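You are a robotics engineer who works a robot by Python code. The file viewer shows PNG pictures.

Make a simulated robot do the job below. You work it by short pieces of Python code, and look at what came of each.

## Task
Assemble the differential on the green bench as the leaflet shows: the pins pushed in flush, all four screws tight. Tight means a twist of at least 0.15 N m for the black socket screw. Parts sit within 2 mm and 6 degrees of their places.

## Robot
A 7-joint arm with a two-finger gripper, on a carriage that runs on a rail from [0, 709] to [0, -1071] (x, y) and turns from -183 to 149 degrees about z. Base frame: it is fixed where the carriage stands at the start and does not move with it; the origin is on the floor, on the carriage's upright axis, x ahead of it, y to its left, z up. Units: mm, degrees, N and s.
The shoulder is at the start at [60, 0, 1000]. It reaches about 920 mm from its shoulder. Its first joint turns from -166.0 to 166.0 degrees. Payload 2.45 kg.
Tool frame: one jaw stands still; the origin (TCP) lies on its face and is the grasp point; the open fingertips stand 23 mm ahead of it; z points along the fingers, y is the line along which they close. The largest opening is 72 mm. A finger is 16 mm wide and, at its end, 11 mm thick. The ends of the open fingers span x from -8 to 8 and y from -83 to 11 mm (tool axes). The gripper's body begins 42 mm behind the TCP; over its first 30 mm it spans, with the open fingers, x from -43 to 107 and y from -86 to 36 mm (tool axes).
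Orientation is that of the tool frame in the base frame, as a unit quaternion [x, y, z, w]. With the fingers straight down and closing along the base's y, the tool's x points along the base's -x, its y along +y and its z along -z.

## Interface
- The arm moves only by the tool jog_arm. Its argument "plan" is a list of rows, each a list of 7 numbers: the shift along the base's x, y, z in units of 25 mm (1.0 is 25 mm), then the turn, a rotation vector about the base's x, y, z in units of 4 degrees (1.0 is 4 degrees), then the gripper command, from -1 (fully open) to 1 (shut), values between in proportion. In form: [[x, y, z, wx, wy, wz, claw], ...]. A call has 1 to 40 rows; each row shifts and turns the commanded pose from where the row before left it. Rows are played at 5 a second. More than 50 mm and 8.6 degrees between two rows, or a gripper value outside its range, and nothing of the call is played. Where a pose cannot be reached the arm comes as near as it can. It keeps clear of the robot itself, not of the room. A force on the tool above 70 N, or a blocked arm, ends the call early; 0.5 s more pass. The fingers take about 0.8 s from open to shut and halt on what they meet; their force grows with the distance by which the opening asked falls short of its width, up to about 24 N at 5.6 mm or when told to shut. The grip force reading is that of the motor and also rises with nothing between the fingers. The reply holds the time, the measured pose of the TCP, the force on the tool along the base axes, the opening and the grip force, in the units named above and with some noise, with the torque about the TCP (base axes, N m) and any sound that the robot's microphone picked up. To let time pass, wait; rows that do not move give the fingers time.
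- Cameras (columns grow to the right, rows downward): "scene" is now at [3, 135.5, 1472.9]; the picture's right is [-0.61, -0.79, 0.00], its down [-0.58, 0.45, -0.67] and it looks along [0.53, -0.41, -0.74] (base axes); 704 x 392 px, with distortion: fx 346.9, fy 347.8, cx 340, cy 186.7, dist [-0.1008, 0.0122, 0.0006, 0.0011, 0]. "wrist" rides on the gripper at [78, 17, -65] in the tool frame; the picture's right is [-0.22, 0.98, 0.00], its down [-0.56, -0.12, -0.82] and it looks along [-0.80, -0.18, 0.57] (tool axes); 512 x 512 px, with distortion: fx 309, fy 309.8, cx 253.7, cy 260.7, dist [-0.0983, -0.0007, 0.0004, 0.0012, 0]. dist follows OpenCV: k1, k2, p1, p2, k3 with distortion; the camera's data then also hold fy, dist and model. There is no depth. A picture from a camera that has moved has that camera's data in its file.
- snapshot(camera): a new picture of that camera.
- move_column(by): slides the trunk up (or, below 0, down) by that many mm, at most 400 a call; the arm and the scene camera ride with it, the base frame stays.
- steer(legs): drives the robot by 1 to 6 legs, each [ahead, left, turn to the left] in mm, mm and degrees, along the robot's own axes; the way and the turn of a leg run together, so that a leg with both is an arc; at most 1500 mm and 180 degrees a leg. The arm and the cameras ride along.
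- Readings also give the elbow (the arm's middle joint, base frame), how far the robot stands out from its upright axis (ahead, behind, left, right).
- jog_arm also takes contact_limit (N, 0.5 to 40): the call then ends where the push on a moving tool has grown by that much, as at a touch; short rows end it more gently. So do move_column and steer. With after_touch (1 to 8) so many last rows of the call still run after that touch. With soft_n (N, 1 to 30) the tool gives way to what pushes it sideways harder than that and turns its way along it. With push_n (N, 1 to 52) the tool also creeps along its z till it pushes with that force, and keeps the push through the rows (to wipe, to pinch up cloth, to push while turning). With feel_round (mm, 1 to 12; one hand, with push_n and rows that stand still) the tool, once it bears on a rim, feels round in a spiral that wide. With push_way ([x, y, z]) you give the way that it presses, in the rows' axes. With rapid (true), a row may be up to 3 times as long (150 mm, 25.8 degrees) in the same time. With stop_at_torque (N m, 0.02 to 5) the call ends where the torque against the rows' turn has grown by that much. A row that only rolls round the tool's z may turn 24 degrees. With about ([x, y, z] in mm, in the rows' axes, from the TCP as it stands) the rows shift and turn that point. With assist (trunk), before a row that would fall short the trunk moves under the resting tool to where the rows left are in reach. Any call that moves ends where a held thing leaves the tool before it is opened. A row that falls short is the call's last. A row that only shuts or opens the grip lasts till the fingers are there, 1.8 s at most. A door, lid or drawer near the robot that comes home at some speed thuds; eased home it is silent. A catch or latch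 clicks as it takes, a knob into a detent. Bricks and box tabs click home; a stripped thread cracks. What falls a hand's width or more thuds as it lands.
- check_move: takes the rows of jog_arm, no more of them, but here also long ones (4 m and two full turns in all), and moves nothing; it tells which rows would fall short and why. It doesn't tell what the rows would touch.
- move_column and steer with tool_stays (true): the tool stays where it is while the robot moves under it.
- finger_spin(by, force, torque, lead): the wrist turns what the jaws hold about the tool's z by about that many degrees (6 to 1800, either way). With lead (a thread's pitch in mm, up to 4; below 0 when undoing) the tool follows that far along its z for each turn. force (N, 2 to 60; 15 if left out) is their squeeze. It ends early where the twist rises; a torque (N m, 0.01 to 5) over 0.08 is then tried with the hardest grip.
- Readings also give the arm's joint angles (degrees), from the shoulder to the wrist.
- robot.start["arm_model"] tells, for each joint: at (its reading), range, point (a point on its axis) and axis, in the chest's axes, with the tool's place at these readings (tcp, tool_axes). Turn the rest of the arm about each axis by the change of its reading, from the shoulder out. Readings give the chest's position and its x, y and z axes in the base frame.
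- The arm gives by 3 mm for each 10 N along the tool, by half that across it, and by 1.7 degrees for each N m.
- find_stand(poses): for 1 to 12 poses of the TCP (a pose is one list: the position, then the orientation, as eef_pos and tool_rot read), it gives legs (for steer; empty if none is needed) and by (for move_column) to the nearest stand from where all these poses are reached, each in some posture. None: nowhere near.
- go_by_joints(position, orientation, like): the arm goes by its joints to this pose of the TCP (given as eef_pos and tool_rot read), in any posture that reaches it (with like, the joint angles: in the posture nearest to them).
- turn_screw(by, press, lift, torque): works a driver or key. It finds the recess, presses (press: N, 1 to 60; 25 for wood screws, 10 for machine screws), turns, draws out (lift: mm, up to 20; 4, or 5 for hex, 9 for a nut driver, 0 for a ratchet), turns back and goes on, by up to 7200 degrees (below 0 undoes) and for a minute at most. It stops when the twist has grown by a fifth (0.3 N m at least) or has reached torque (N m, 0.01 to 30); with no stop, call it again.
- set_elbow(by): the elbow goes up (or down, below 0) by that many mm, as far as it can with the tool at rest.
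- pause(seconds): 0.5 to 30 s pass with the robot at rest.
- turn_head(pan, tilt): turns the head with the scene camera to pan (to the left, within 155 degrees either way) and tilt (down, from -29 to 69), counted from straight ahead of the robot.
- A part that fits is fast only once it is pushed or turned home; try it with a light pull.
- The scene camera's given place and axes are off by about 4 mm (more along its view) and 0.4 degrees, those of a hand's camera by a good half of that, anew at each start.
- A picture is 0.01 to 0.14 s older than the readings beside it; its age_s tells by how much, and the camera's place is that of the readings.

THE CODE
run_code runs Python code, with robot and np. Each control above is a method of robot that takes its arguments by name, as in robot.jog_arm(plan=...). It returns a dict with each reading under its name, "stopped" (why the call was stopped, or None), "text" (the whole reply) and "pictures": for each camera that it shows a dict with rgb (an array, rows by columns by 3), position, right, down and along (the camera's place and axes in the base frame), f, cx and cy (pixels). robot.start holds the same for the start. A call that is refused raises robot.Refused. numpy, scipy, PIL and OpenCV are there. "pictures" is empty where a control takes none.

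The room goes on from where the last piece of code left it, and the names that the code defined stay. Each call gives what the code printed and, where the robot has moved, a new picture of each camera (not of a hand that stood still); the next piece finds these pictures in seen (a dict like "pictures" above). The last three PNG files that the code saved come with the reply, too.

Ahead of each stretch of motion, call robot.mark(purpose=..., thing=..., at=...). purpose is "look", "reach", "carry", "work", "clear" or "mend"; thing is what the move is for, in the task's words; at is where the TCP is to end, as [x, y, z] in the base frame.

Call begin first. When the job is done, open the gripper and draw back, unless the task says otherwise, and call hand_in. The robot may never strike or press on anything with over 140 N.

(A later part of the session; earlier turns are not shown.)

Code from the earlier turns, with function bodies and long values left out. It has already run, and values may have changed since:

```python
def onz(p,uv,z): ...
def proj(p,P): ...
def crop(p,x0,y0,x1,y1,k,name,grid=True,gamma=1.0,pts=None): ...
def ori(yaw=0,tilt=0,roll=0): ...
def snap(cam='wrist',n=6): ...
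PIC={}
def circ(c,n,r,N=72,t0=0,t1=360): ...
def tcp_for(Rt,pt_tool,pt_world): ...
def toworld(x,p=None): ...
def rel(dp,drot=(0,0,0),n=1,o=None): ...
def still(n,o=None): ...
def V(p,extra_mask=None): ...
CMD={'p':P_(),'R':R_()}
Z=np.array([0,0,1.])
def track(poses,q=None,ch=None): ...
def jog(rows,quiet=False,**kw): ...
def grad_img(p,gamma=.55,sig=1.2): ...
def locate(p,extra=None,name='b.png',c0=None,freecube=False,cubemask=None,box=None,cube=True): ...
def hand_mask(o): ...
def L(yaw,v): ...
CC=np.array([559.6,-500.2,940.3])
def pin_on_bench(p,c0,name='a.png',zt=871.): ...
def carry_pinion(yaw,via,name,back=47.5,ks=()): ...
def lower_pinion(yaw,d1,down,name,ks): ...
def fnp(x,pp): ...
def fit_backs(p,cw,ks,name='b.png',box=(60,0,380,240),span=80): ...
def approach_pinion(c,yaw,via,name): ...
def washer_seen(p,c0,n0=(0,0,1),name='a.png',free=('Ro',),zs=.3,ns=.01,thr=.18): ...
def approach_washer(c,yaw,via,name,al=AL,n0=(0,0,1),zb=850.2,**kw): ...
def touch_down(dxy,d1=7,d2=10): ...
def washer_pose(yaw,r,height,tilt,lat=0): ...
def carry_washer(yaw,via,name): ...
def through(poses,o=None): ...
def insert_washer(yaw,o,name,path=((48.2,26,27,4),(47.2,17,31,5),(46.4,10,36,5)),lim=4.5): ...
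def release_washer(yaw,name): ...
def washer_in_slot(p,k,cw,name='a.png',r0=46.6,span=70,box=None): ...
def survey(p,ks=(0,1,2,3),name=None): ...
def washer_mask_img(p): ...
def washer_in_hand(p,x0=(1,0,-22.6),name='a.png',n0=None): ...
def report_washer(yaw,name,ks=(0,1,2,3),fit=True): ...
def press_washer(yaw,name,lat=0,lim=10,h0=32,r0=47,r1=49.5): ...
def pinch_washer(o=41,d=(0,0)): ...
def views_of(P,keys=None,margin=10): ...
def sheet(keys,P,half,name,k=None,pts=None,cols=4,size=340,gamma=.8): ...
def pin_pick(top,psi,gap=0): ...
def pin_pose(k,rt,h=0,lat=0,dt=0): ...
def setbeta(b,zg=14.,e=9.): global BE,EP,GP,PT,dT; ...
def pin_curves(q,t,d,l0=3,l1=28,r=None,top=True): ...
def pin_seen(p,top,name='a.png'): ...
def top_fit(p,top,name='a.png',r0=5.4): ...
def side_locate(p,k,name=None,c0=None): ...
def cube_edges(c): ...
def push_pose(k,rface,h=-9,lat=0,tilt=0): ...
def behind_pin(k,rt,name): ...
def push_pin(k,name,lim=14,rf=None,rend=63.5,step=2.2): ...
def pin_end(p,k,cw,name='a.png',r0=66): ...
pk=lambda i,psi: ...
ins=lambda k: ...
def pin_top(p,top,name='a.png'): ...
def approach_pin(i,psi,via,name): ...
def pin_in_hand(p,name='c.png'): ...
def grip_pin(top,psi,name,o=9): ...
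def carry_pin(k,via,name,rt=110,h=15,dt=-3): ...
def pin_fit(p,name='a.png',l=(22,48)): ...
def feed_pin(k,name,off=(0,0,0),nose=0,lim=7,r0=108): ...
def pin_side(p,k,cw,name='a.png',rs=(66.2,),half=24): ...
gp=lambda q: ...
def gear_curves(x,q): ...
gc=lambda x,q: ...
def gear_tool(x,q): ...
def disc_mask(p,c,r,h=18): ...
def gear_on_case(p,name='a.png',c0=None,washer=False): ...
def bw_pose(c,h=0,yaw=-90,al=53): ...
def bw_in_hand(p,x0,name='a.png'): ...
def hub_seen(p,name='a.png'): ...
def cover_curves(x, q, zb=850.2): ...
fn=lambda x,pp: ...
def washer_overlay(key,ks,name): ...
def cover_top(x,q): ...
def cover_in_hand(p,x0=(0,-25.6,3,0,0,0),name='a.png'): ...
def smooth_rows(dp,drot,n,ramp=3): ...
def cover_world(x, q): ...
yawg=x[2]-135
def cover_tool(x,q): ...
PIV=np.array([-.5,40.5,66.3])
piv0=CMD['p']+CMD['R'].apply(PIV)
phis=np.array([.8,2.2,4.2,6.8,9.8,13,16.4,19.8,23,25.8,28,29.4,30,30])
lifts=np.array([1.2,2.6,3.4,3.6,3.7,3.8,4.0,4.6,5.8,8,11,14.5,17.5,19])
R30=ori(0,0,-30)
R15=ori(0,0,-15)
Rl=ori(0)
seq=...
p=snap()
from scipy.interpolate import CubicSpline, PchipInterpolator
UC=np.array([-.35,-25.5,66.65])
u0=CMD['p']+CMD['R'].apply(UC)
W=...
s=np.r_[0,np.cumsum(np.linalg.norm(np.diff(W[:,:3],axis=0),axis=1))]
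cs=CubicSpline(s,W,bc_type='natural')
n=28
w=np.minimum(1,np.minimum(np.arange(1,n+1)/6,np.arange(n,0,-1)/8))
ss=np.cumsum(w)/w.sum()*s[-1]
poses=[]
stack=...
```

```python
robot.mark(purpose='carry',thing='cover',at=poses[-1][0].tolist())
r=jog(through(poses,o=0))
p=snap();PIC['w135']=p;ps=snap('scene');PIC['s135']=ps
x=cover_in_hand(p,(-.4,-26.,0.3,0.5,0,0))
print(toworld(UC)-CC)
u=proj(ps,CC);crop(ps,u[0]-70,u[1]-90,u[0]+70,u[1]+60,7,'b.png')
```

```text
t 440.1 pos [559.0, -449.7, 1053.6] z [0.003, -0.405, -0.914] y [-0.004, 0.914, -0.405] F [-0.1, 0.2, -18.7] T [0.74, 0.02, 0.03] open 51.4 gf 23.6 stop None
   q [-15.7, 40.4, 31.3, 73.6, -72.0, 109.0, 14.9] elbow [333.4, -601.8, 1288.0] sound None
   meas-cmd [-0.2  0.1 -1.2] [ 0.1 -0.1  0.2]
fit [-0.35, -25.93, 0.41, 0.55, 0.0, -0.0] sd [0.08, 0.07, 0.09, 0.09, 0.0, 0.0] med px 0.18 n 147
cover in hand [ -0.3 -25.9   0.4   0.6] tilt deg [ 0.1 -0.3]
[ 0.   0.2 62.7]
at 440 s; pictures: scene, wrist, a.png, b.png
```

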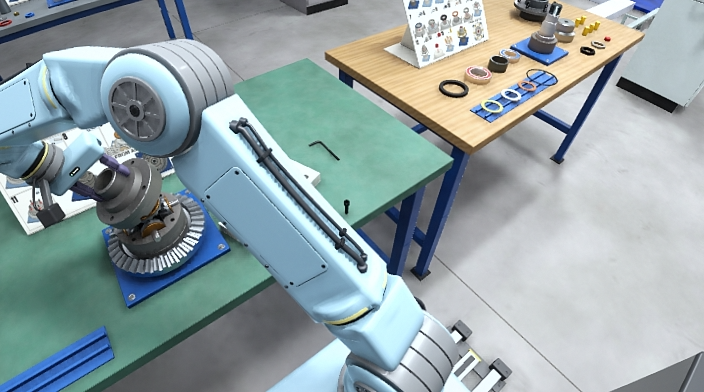

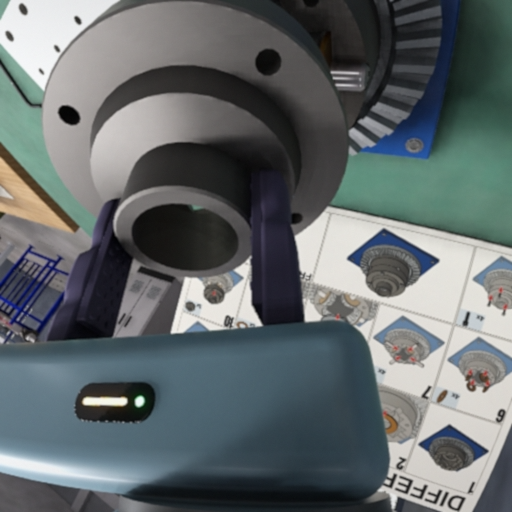

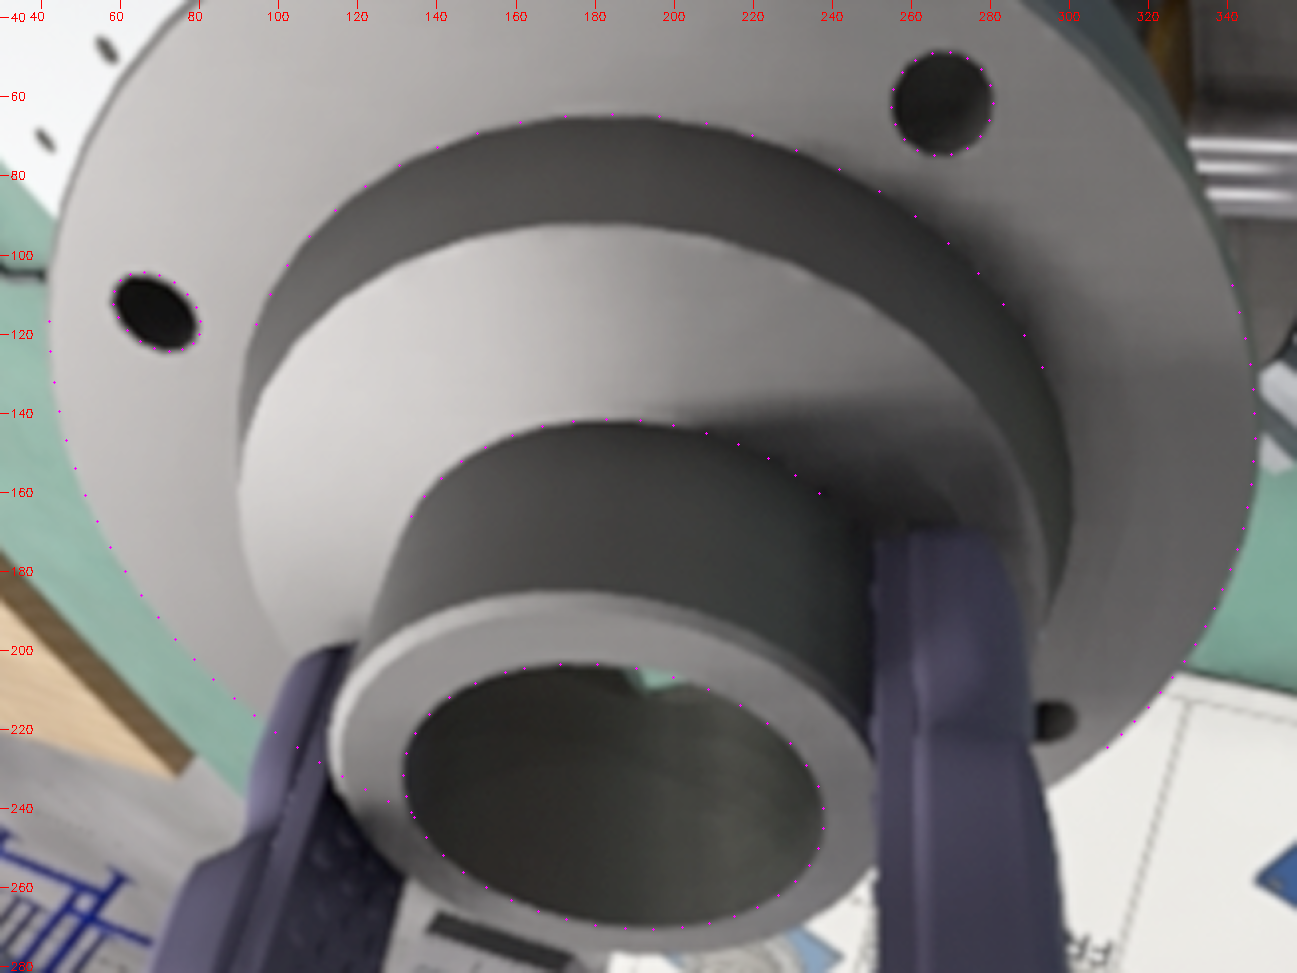

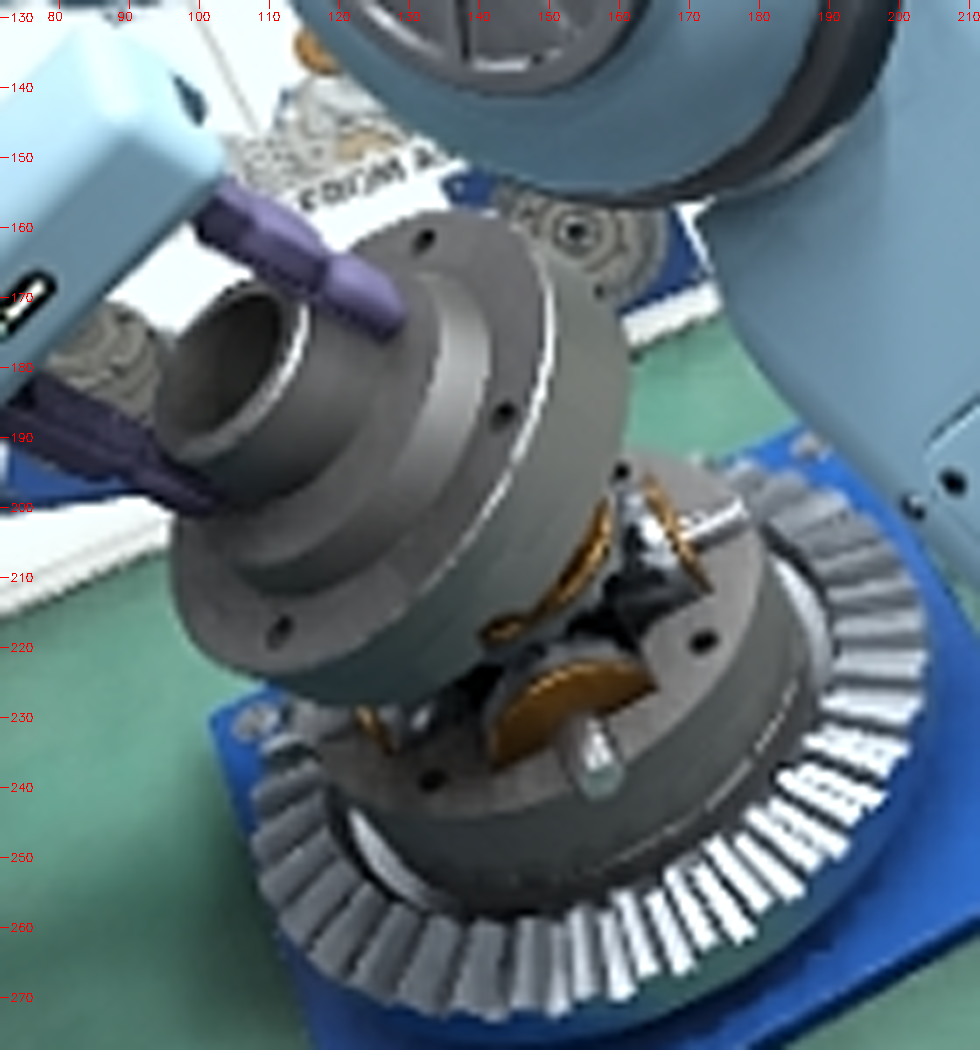

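```python
q=V(p)
ar=lambda r,z,t0,t1,N=30,c=CC:np.array([c+[r*np.cos(a),r*np.sin(a),z] for a in np.radians(np.linspace(t0,t1,N))])
pts=np.vstack([ar(66.2,0,60,150,40),circ(CC+[-39,39,0],Z,3.75,16),[CC+[7,y,0] for y in range(50,66,2)],[CC+[-7,y,0] for y in range(50,66,2)],circ(CC+[0,65.7,0],[0,1,0],7,16)])
crop(q,280,0,470,170,6.5,'a.png',gamma=.6,pts=proj(q,pts))
crop(q,280,0,470,170,6.5,'b.png',gamma=.6)
```

```text
at 440 s; pictures: a.png, b.png
```

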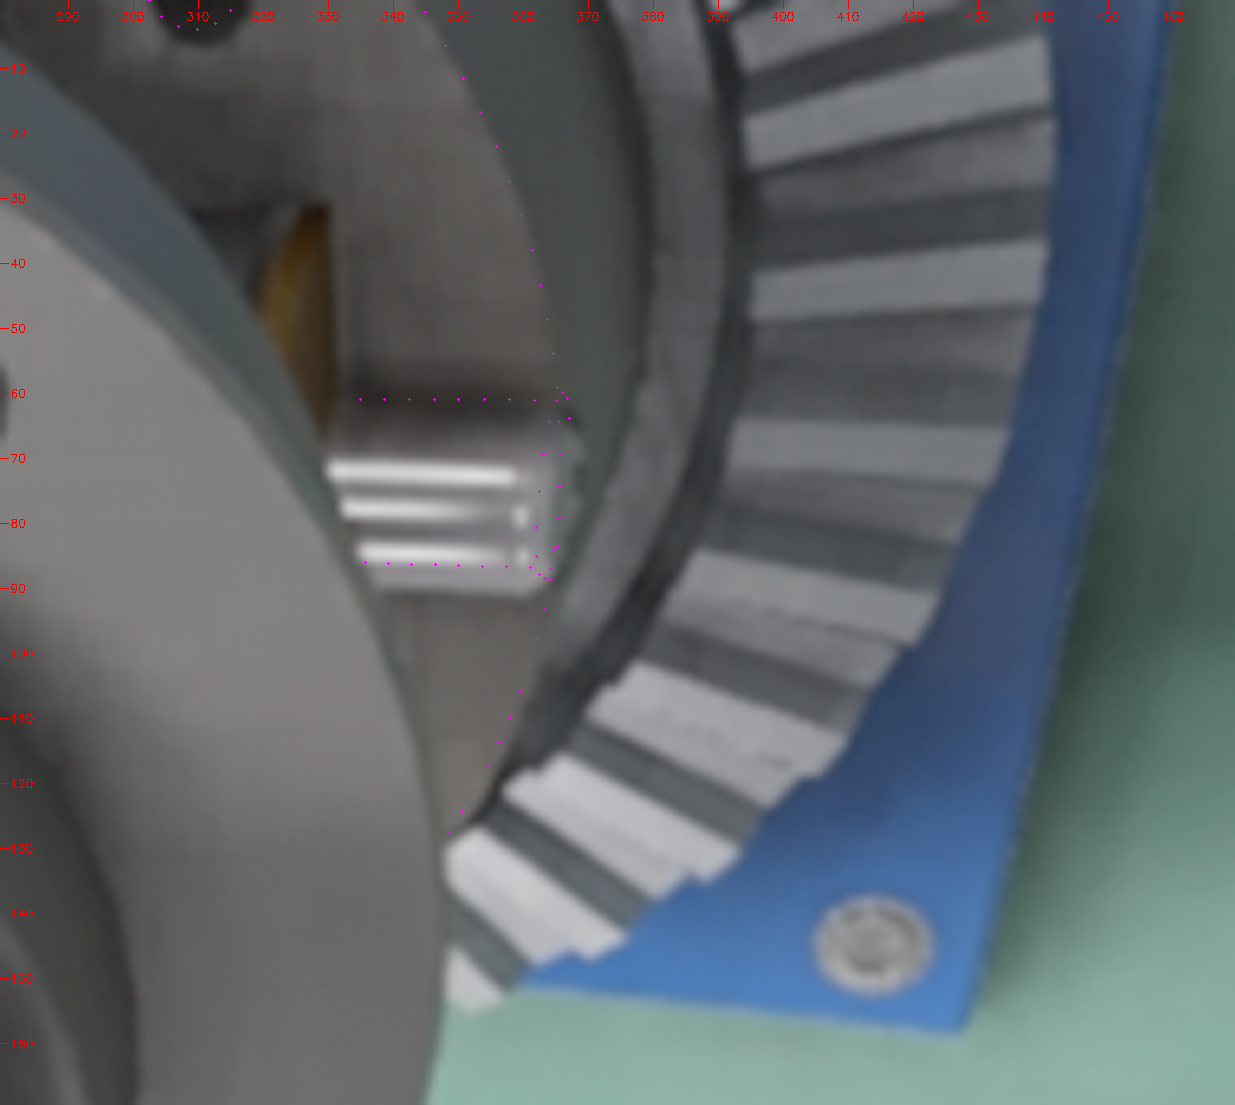

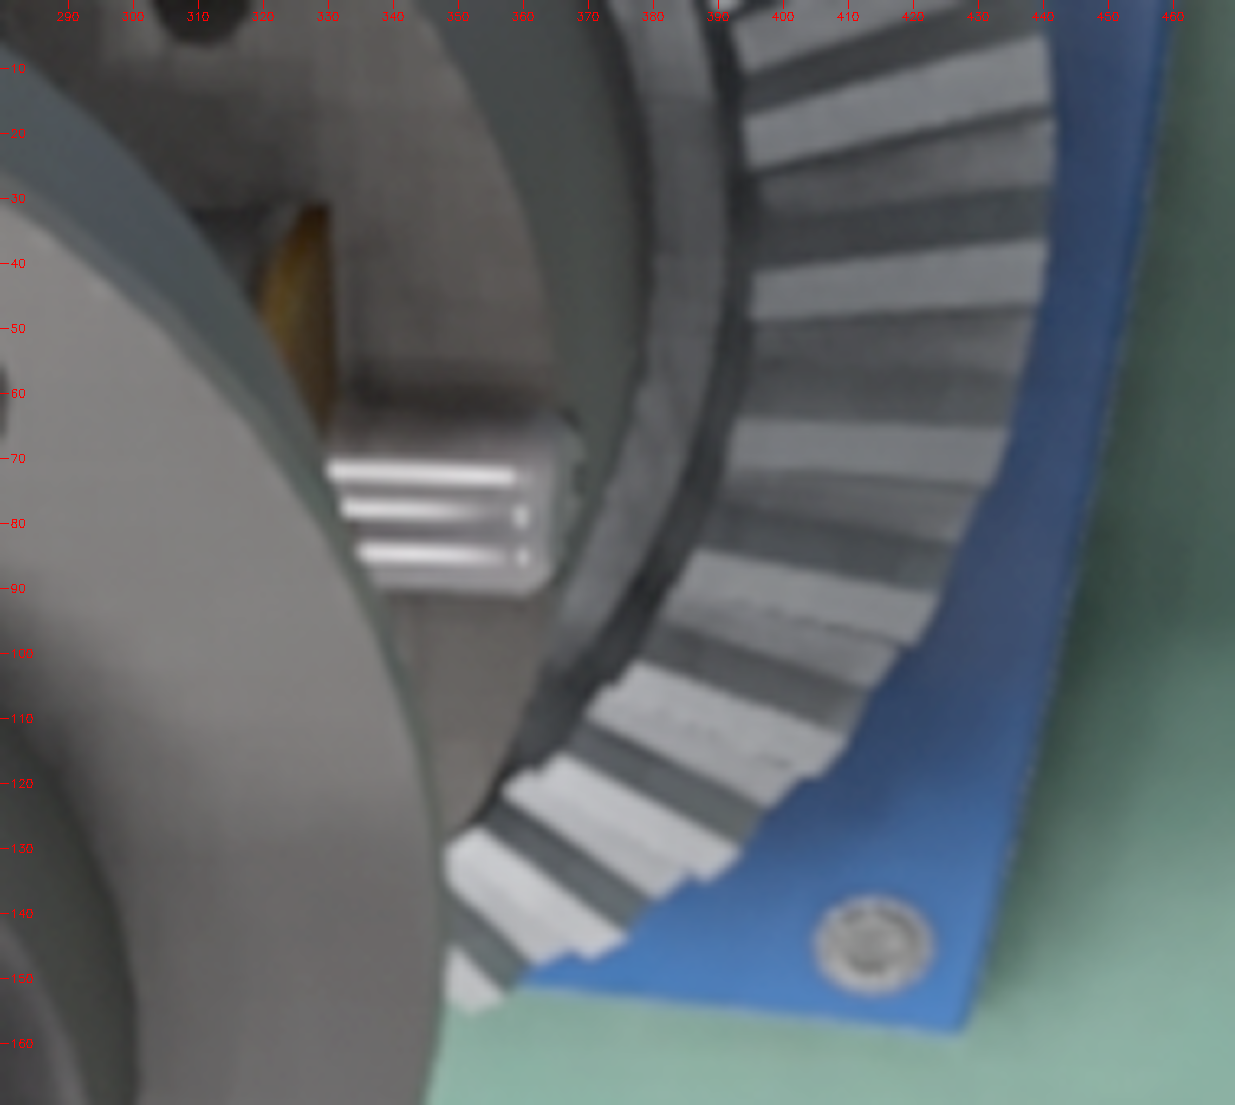

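```python
UC=np.array([-.35,-25.5,66.8]);tgt=CC+[.6,-.1,0];yw=.35
ph=[22.5,19.5,15.5,11.5,7.5,4,1.5,.2,0];hs=[62,58.5,54.5,50.5,46.5,43,39.9,37,34.2]
hs2=[31.2,28,24.8,21.6,18.4,15.2,12,9,6,3.5,1.5,-.5,-2.5,-4.5]
poses=[(tcp_for(ori(yw,0,-f),UC,tgt+[0,0,h]),ori(yw,0,-f),1) for f,h in zip(ph+[0]*len(hs2),hs+hs2)]
robot.mark(purpose='carry',thing='cover',at=tcp_for(ori(yw),UC,tgt).tolist())
r=jog(through(poses,o=0),contact_limit=9)
p=snap();PIC['w136']=p;ps=snap('scene');PIC['s136']=ps
x=cover_in_hand(p,(-.4,-26.,2,0.5,0,0))
UCn=np.array([x[0],x[1]+.4,x[2]+66.4])
print(toworld(UCn)-CC)
u=proj(ps,CC);crop(ps,u[0]-70,u[1]-90,u[0]+70,u[1]+60,7,'b.png')
```

```text
t 443.7 pos [559.2, -476.8, 1028.9] z [-0.004, -0.0, -1.0] y [-0.008, 1.0, 0.0] F [0.1, 0.1, -16.8] T [0.57, 0.02, -0.03] open 51.4 gf 24.2 stop stopped in row 16: the force on the tool changed by as much as was asked; the commanded pose now lies on the row's line, as far along as the tool got
   q [4.3, 38.3, 46.5, 86.5, -52.0, 80.4, 23.8] elbow [334.3, -693.7, 1303.1] sound None
   meas-cmd [-0.5 -2.   0. ] [-0.   0.2  0.1]
fit [-0.36, -26.02, 0.89, 0.42, -0.0, -0.01] sd [0.09, 0.07, 0.09, 0.09, 0.0, 0.0] med px 0.18 n 147
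cover in hand [ -0.4 -26.    0.9   0.4] tilt deg [-0.  -0.3]
[-0.1 -2.2 21.3]
at 444 s; pictures: scene, wrist, a.png, b.png
```

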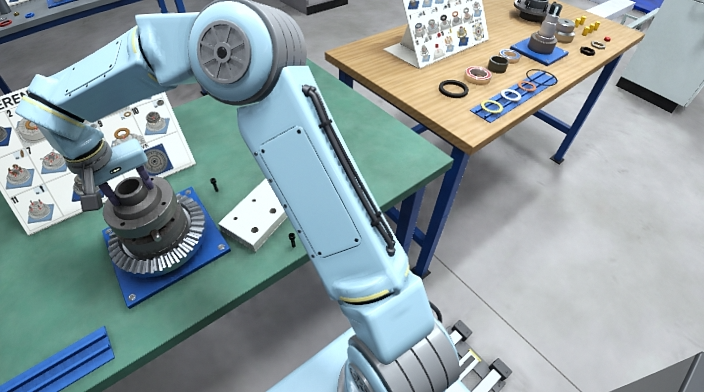

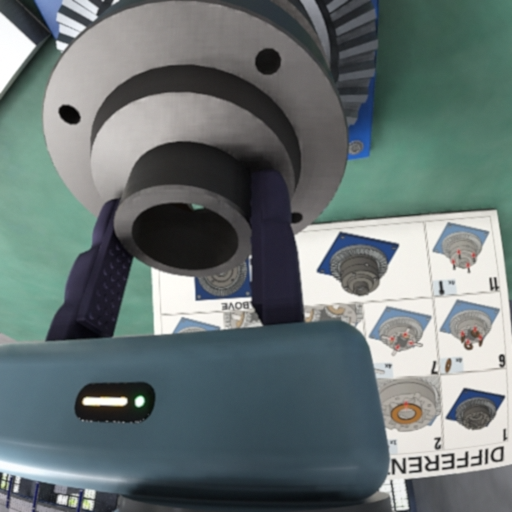

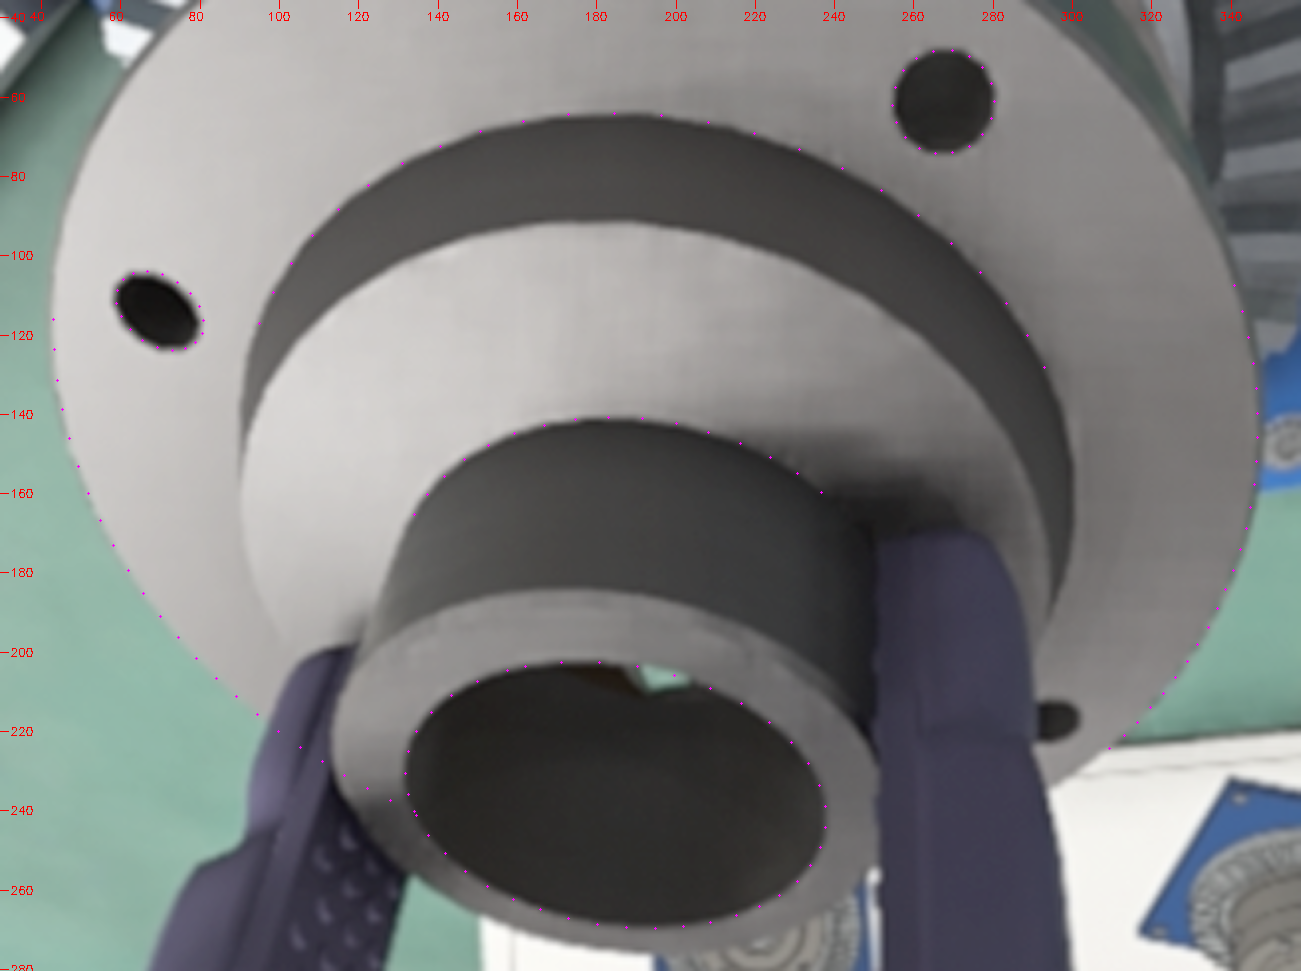

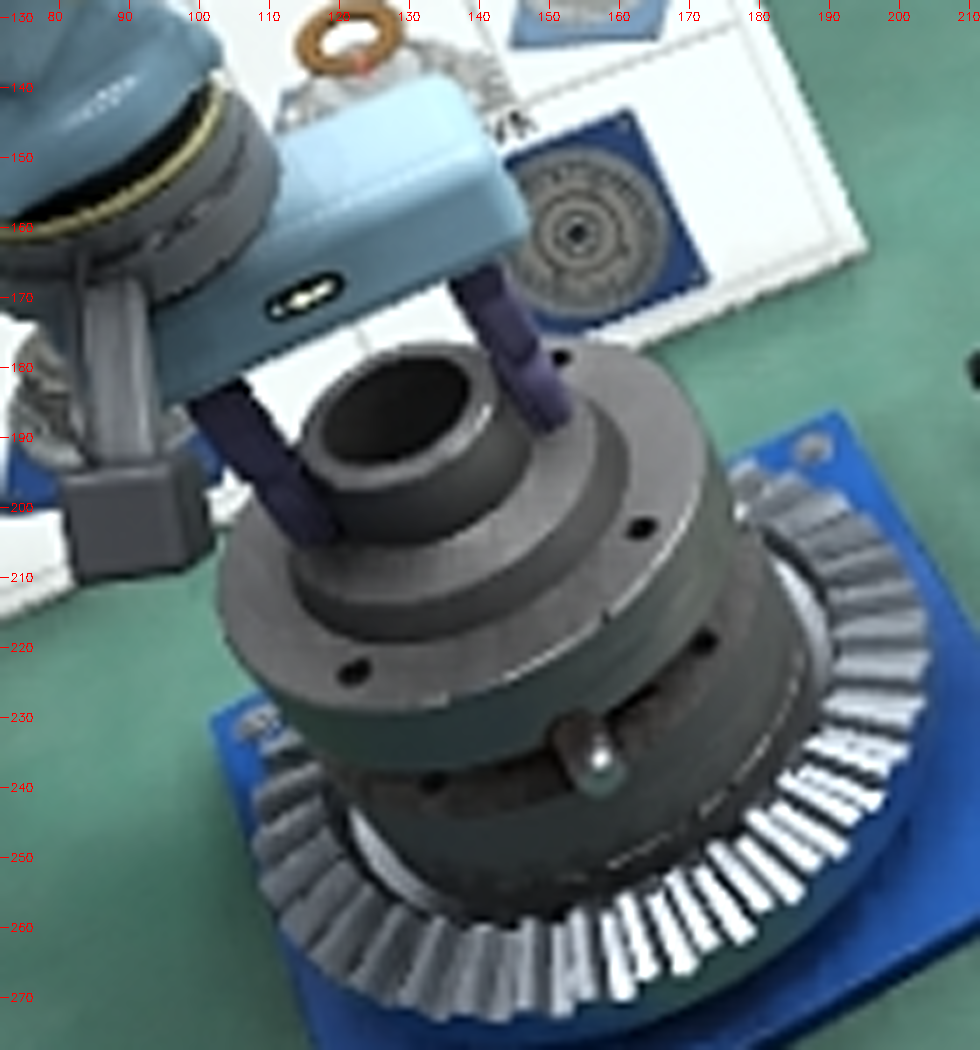

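```python
q5=V(PIC['w135']);q6=V(PIC['w136'])
crop(q6,290,0,400,170,6.5,'a.png',gamma=.6,pts=proj(q6,np.vstack([ar(66.2,0,60,170,50)])))
print(views_of(CC+[95,95,-80]))
B5=onz(q5,[413.7,145.2],862);print(B5)
```

```text
[('s1', 927, [272, 152]), ('w1', 745, [429, 259]), ('w2', 391, [420, 210]), ('s2', 927, [271, 152]), ('s3', 927, [272, 152]), ('S0', 1040, [354, 113]), ('s4', 927, [271, 151]), ('w8', 258, [351, 181]), ('s8', 927, [272, 152]), ('w9', 233, [368, 213]), ('w10', 262, [352, 176]), ('s11', 928, [272, 152]), ('w14', 261, [353, 176]), ('w15', 248, [359, 188]), ('w16', 249, [359, 189]), ('w17', 252, [356, 190]), ('w18', 250, [356, 192]), ('w19', 236, [362, 215]), ('w20', 266, [351, 173]), ('w21', 160, [61, 127]), ('w22', 254, [375, 186]), ('w23', 246, [373, 198]), ('w24', 275, [357, 162]), ('s25', 927, [271, 152]), ('s28', 927, [271, 152]), ('w29', 214, [374, 36]), ('w30', 275, [330, 98]), ('s30', 927, [271, 151]), ('w34', 256, [76, 80]), ('w35', 251, [83, 108]), ('w36', 252, [81, 108]), ('w37', 320, [196, 190]), ('s37', 927, [271, 152]), ('s43', 926, [271, 151]), ('s48', 926, [271, 151]), ('s49', 926, [271, 151]), ('w57', 230, [367, 27]), ('w58', 223, [372, 35]), ('w59', 224, [370, 35]), ('w60', 217, [378, 31]), ('w61', 217, [378, 31]), ('s61', 926, [271, 151]), ('w62', 224, [372, 50]), ('w63', 223, [374, 54]), ('w64', 220, [374, 59]), ('w65', 260, [379, 115]), ('w66', 260, [397, 106]), ('w67', 259, [396, 103]), ('w68', 244, [403, 112]), ('s69', 926, [271, 151]), ('w72', 261, [88, 100]), ('w73', 259, [91, 114]), ('w74', 259, [93, 118]), ('w75', 253, [93, 126]), ('w76', 282, [143, 162]), ('s76', 926, [271, 151]), ('w85', 342, [369, 165]), ('w86', 324, [374, 174]), ('s86', 927, [271, 152]), ('w87', 318, [375, 186]), ('s87', 927, [271, 152]), ('w88', 334, [391, 273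]), ('s88', 927, [271, 152]), ('w89', 306, [397, 256]), ('s89', 927, [271, 152]), ('w90', 329, [400, 160]), ('s91', 898, [225, 174]), ('w94', 216, [71, 82]), ('w95', 201, [38, 79]), ('w96', 219, [113, 151]), ('s96', 898, [225, 174]), ('w97', 209, [81, 104]), ('s97', 897, [225, 174]), ('s103', 898, [225, 174]), ('w104', 319, [198, 277]), ('s104', 898, [225, 174]), ('w105', 318, [199, 278]), ('w110', 201, [434, 80]), ('w111', 190, [441, 19]), ('s112', 898, [225, 174]), ('w122', 277, [381, 136]), ('w123', 260, [387, 130]), ('w124', 301, [370, 129]), ('s125', 902, [109, 232]), ('w135', 306, [412, 141]), ('s135', 902, [109, 232]), ('w136', 301, [353, 145]), ('s136', 903, [109, 232])]
[ 657.3 -403.3  862. ]
at 444 s; pictures: a.png
```

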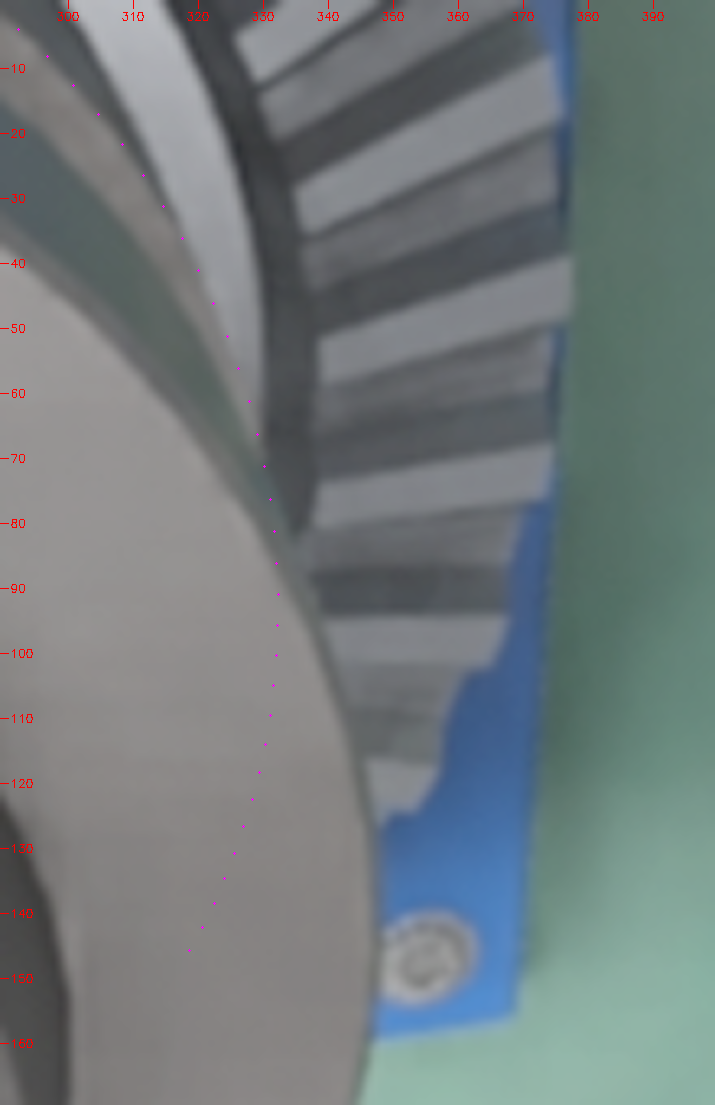

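```python
robot.mark(purpose='work',thing='cover',at=tcp_for(ori(yw),UCn,CC).tolist())
r=jog(still(3,0),push_n=6,push_way=[0,0,-1],feel_round=3)
print(r['text'])
p=snap();PIC['w137']=p;ps=snap('scene');PIC['s137']=ps
x=cover_in_hand(p,(-.4,-26.,1,0.5,0,0))
UCn=np.array([x[0],x[1]+.4,x[2]+66.4])
print(toworld(UCn)-CC)
u=proj(ps,CC);crop(ps,u[0]-70,u[1]-90,u[0]+70,u[1]+60,7,'b.png')
```

```text
t 449.9 pos [559.9, -472.6, 1012.4] z [0.002, -0.028, -1.0] y [-0.006, 1.0, -0.028] F [-1.2, -0.7, -16.4] T [0.53, 0.09, 0.01] open 51.4 gf 23.3 stop stopped in row 3: it sank and bears again, or is held from two sides; the commanded pose is now the measured one
   q [2.6, 39.3, 44.7, 87.6, -52.8, 78.5, 26.0] elbow [336.1, -686.0, 1297.5] sound None
   meas-cmd [0. 0. 0.] [0. 0. 0.]
time: 449.9
eef_pos: [559.9, -472.6, 1012.4]
tool_rot: [-0.003, 1.0, -0.014, 0.001]
ft_force: [-1.2, -0.7, -16.4]
mean force: [0.36, -0.01, -14.48]
torque: [0.53, 0.09, 0.01]
opening: 51.4
grasp_force: 23.3
joint angles: [2.6, 39.3, 44.7, 87.6, -52.8, 78.5, 26.0]
elbow: [336.1, -686.0, 1297.5]
joints allow a turn about the tool's z of: [270.0, -200.0]
the tool went since the first touch: [0.5, 2.4, -17.5]
trunk travel left (down, up): [-484.0, 106.0]
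robot x, y, heading: [-1.7, -700.5, 0.1]
stands out: [620.0, 228.0, 1619.0, 582.0]
chest position: [0.4, -698.5, 1000.7]
chest axes: [[1.0, 0.0003, -0.0007], [-0.0003, 1.0, -0.0002], [0.0007, 0.0002, 1.0]]
head pan, tilt: [-37.9, 47.7]
stopped in row 3: it sank and bears again, or is held from two sides; the commanded pose is now the measured one
fit [-0.29, -26.02, 3.18, 0.6, 0.0, -0.0] sd [0.09, 0.07, 0.1, 0.09, 0.0, 0.0] med px 0.19 n 148
cover in hand [ -0.3 -26.    3.2   0.6] tilt deg [ 0.  -0.1]
[0.9 0.  3.3]
at 450 s; pictures: scene, wrist, a.png, b.png
```

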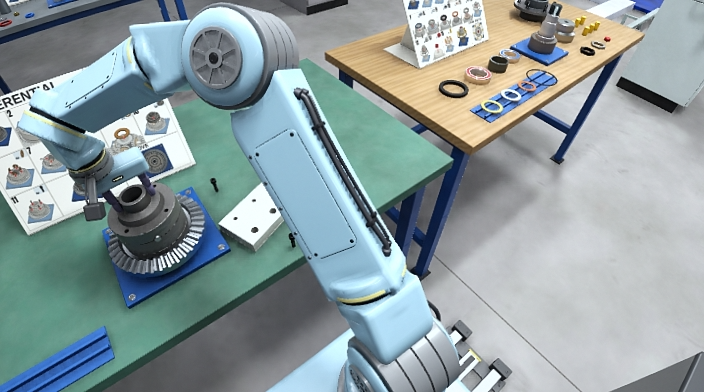

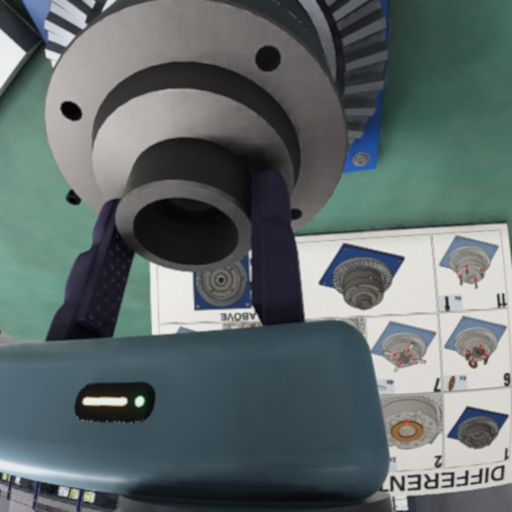

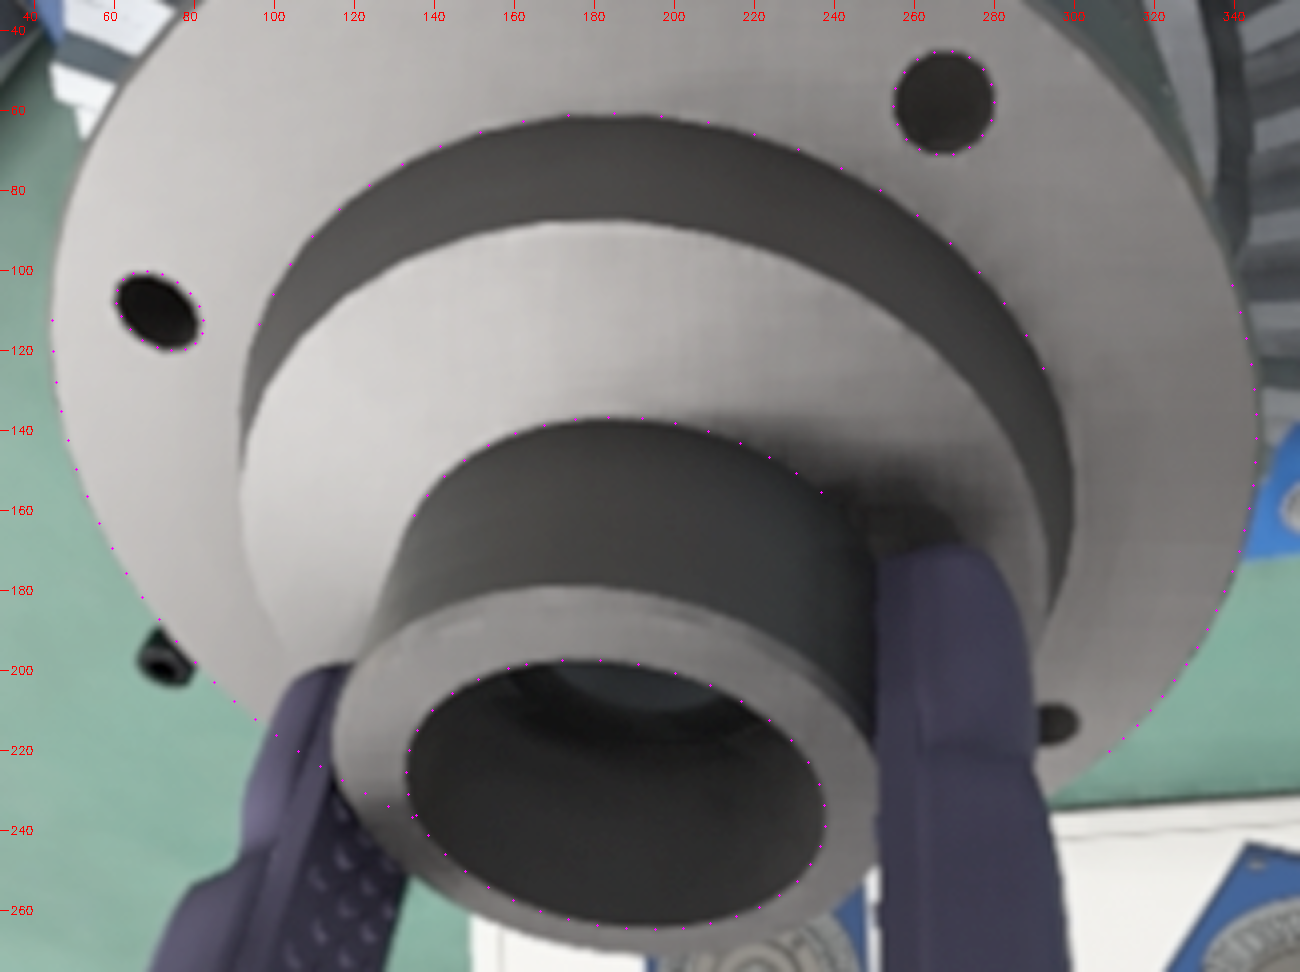

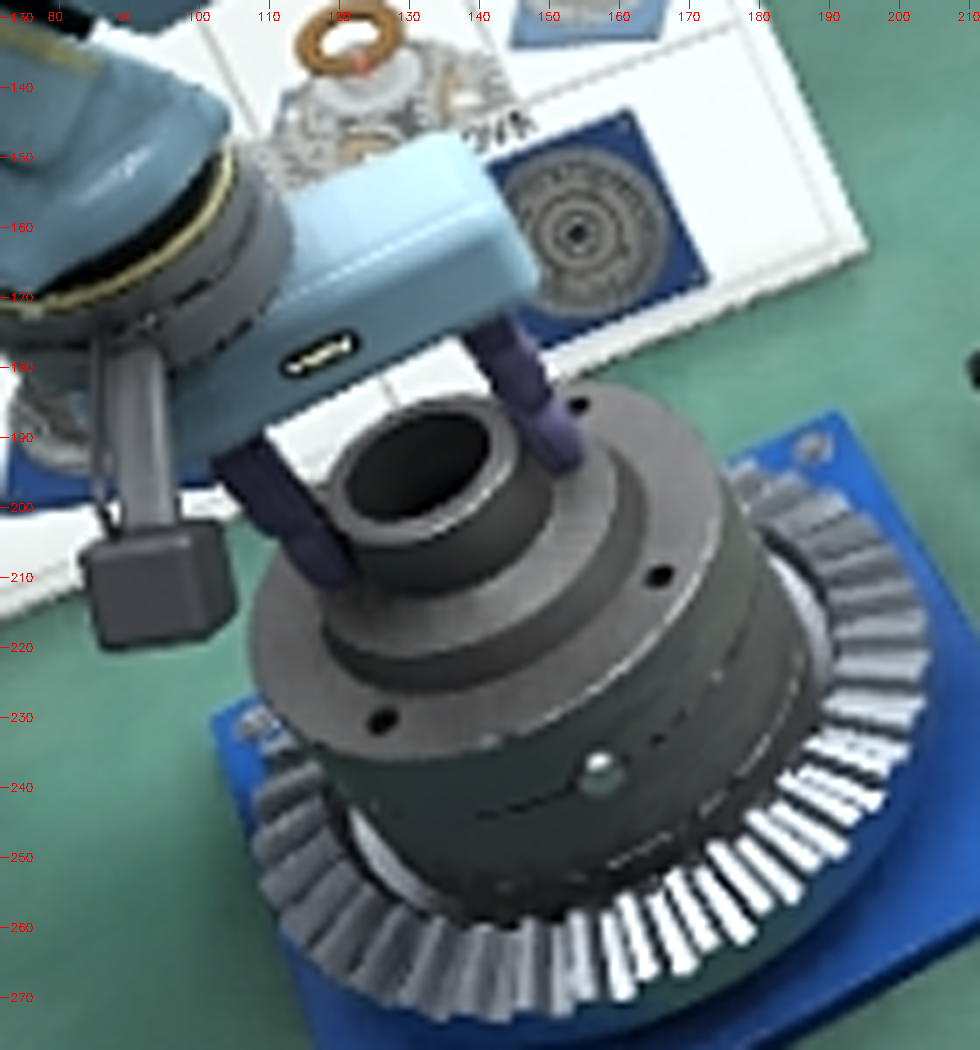

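```python
Rt=ori(.5)
dr=np.degrees((Rt*CMD['R'].inv()).as_rotvec());pn=tcp_for(Rt,UCn,toworld(UCn)+[-.6,0,0]);print(dr,pn-CMD['p'])
robot.mark(purpose='work',thing='cover',at=tcp_for(Rt,UCn,CC).tolist())
r=jog(rel(pn-CMD['p']+[0,0,-1],dr,n=3,o=0)+still(4,0),push_n=20,push_way=[0,0,-1])
print(r.get('mean force'))
p=snap();PIC['w138']=p;ps=snap('scene');PIC['s138']=ps
x=cover_in_hand(p,(-.4,-26.,3,0.5,0,0))
UCn=np.array([x[0],x[1]+.4,x[2]+66.4])
print(toworld(UCn)-CC)
u=proj(ps,CC);crop(ps,u[0]-70,u[1]-90,u[0]+70,u[1]+60,7,'b.png')
```

```text
[1.6 0.1 0.2] [-0.5 -1.9  0.7]
t 451.4 pos [559.6, -475.5, 1009.9] z [0.01, -0.006, -1.0] y [-0.008, 1.0, -0.006] F [3.4, 0.4, 1.4] T [0.16, -0.06, 0.03] open 51.4 gf 24.0 stop None
   q [3.7, 39.1, 45.3, 88.5, -51.8, 76.4, 26.4] elbow [337.7, -690.2, 1300.8] sound None
   meas-cmd [0. 0. 0.] [0. 0. 0.]
[2.1, -0.84, 2.09]
fit [-0.36, -26.08, 3.23, 0.65, -0.0, 0.01] sd [0.09, 0.07, 0.1, 0.09, 0.0, 0.0] med px 0.21 n 149
cover in hand [ -0.4 -26.1   3.2   0.7] tilt deg [-0.3  0.3]
[ 1.3 -1.4  0.1]
at 451 s; pictures: scene, wrist, a.png, b.png
```

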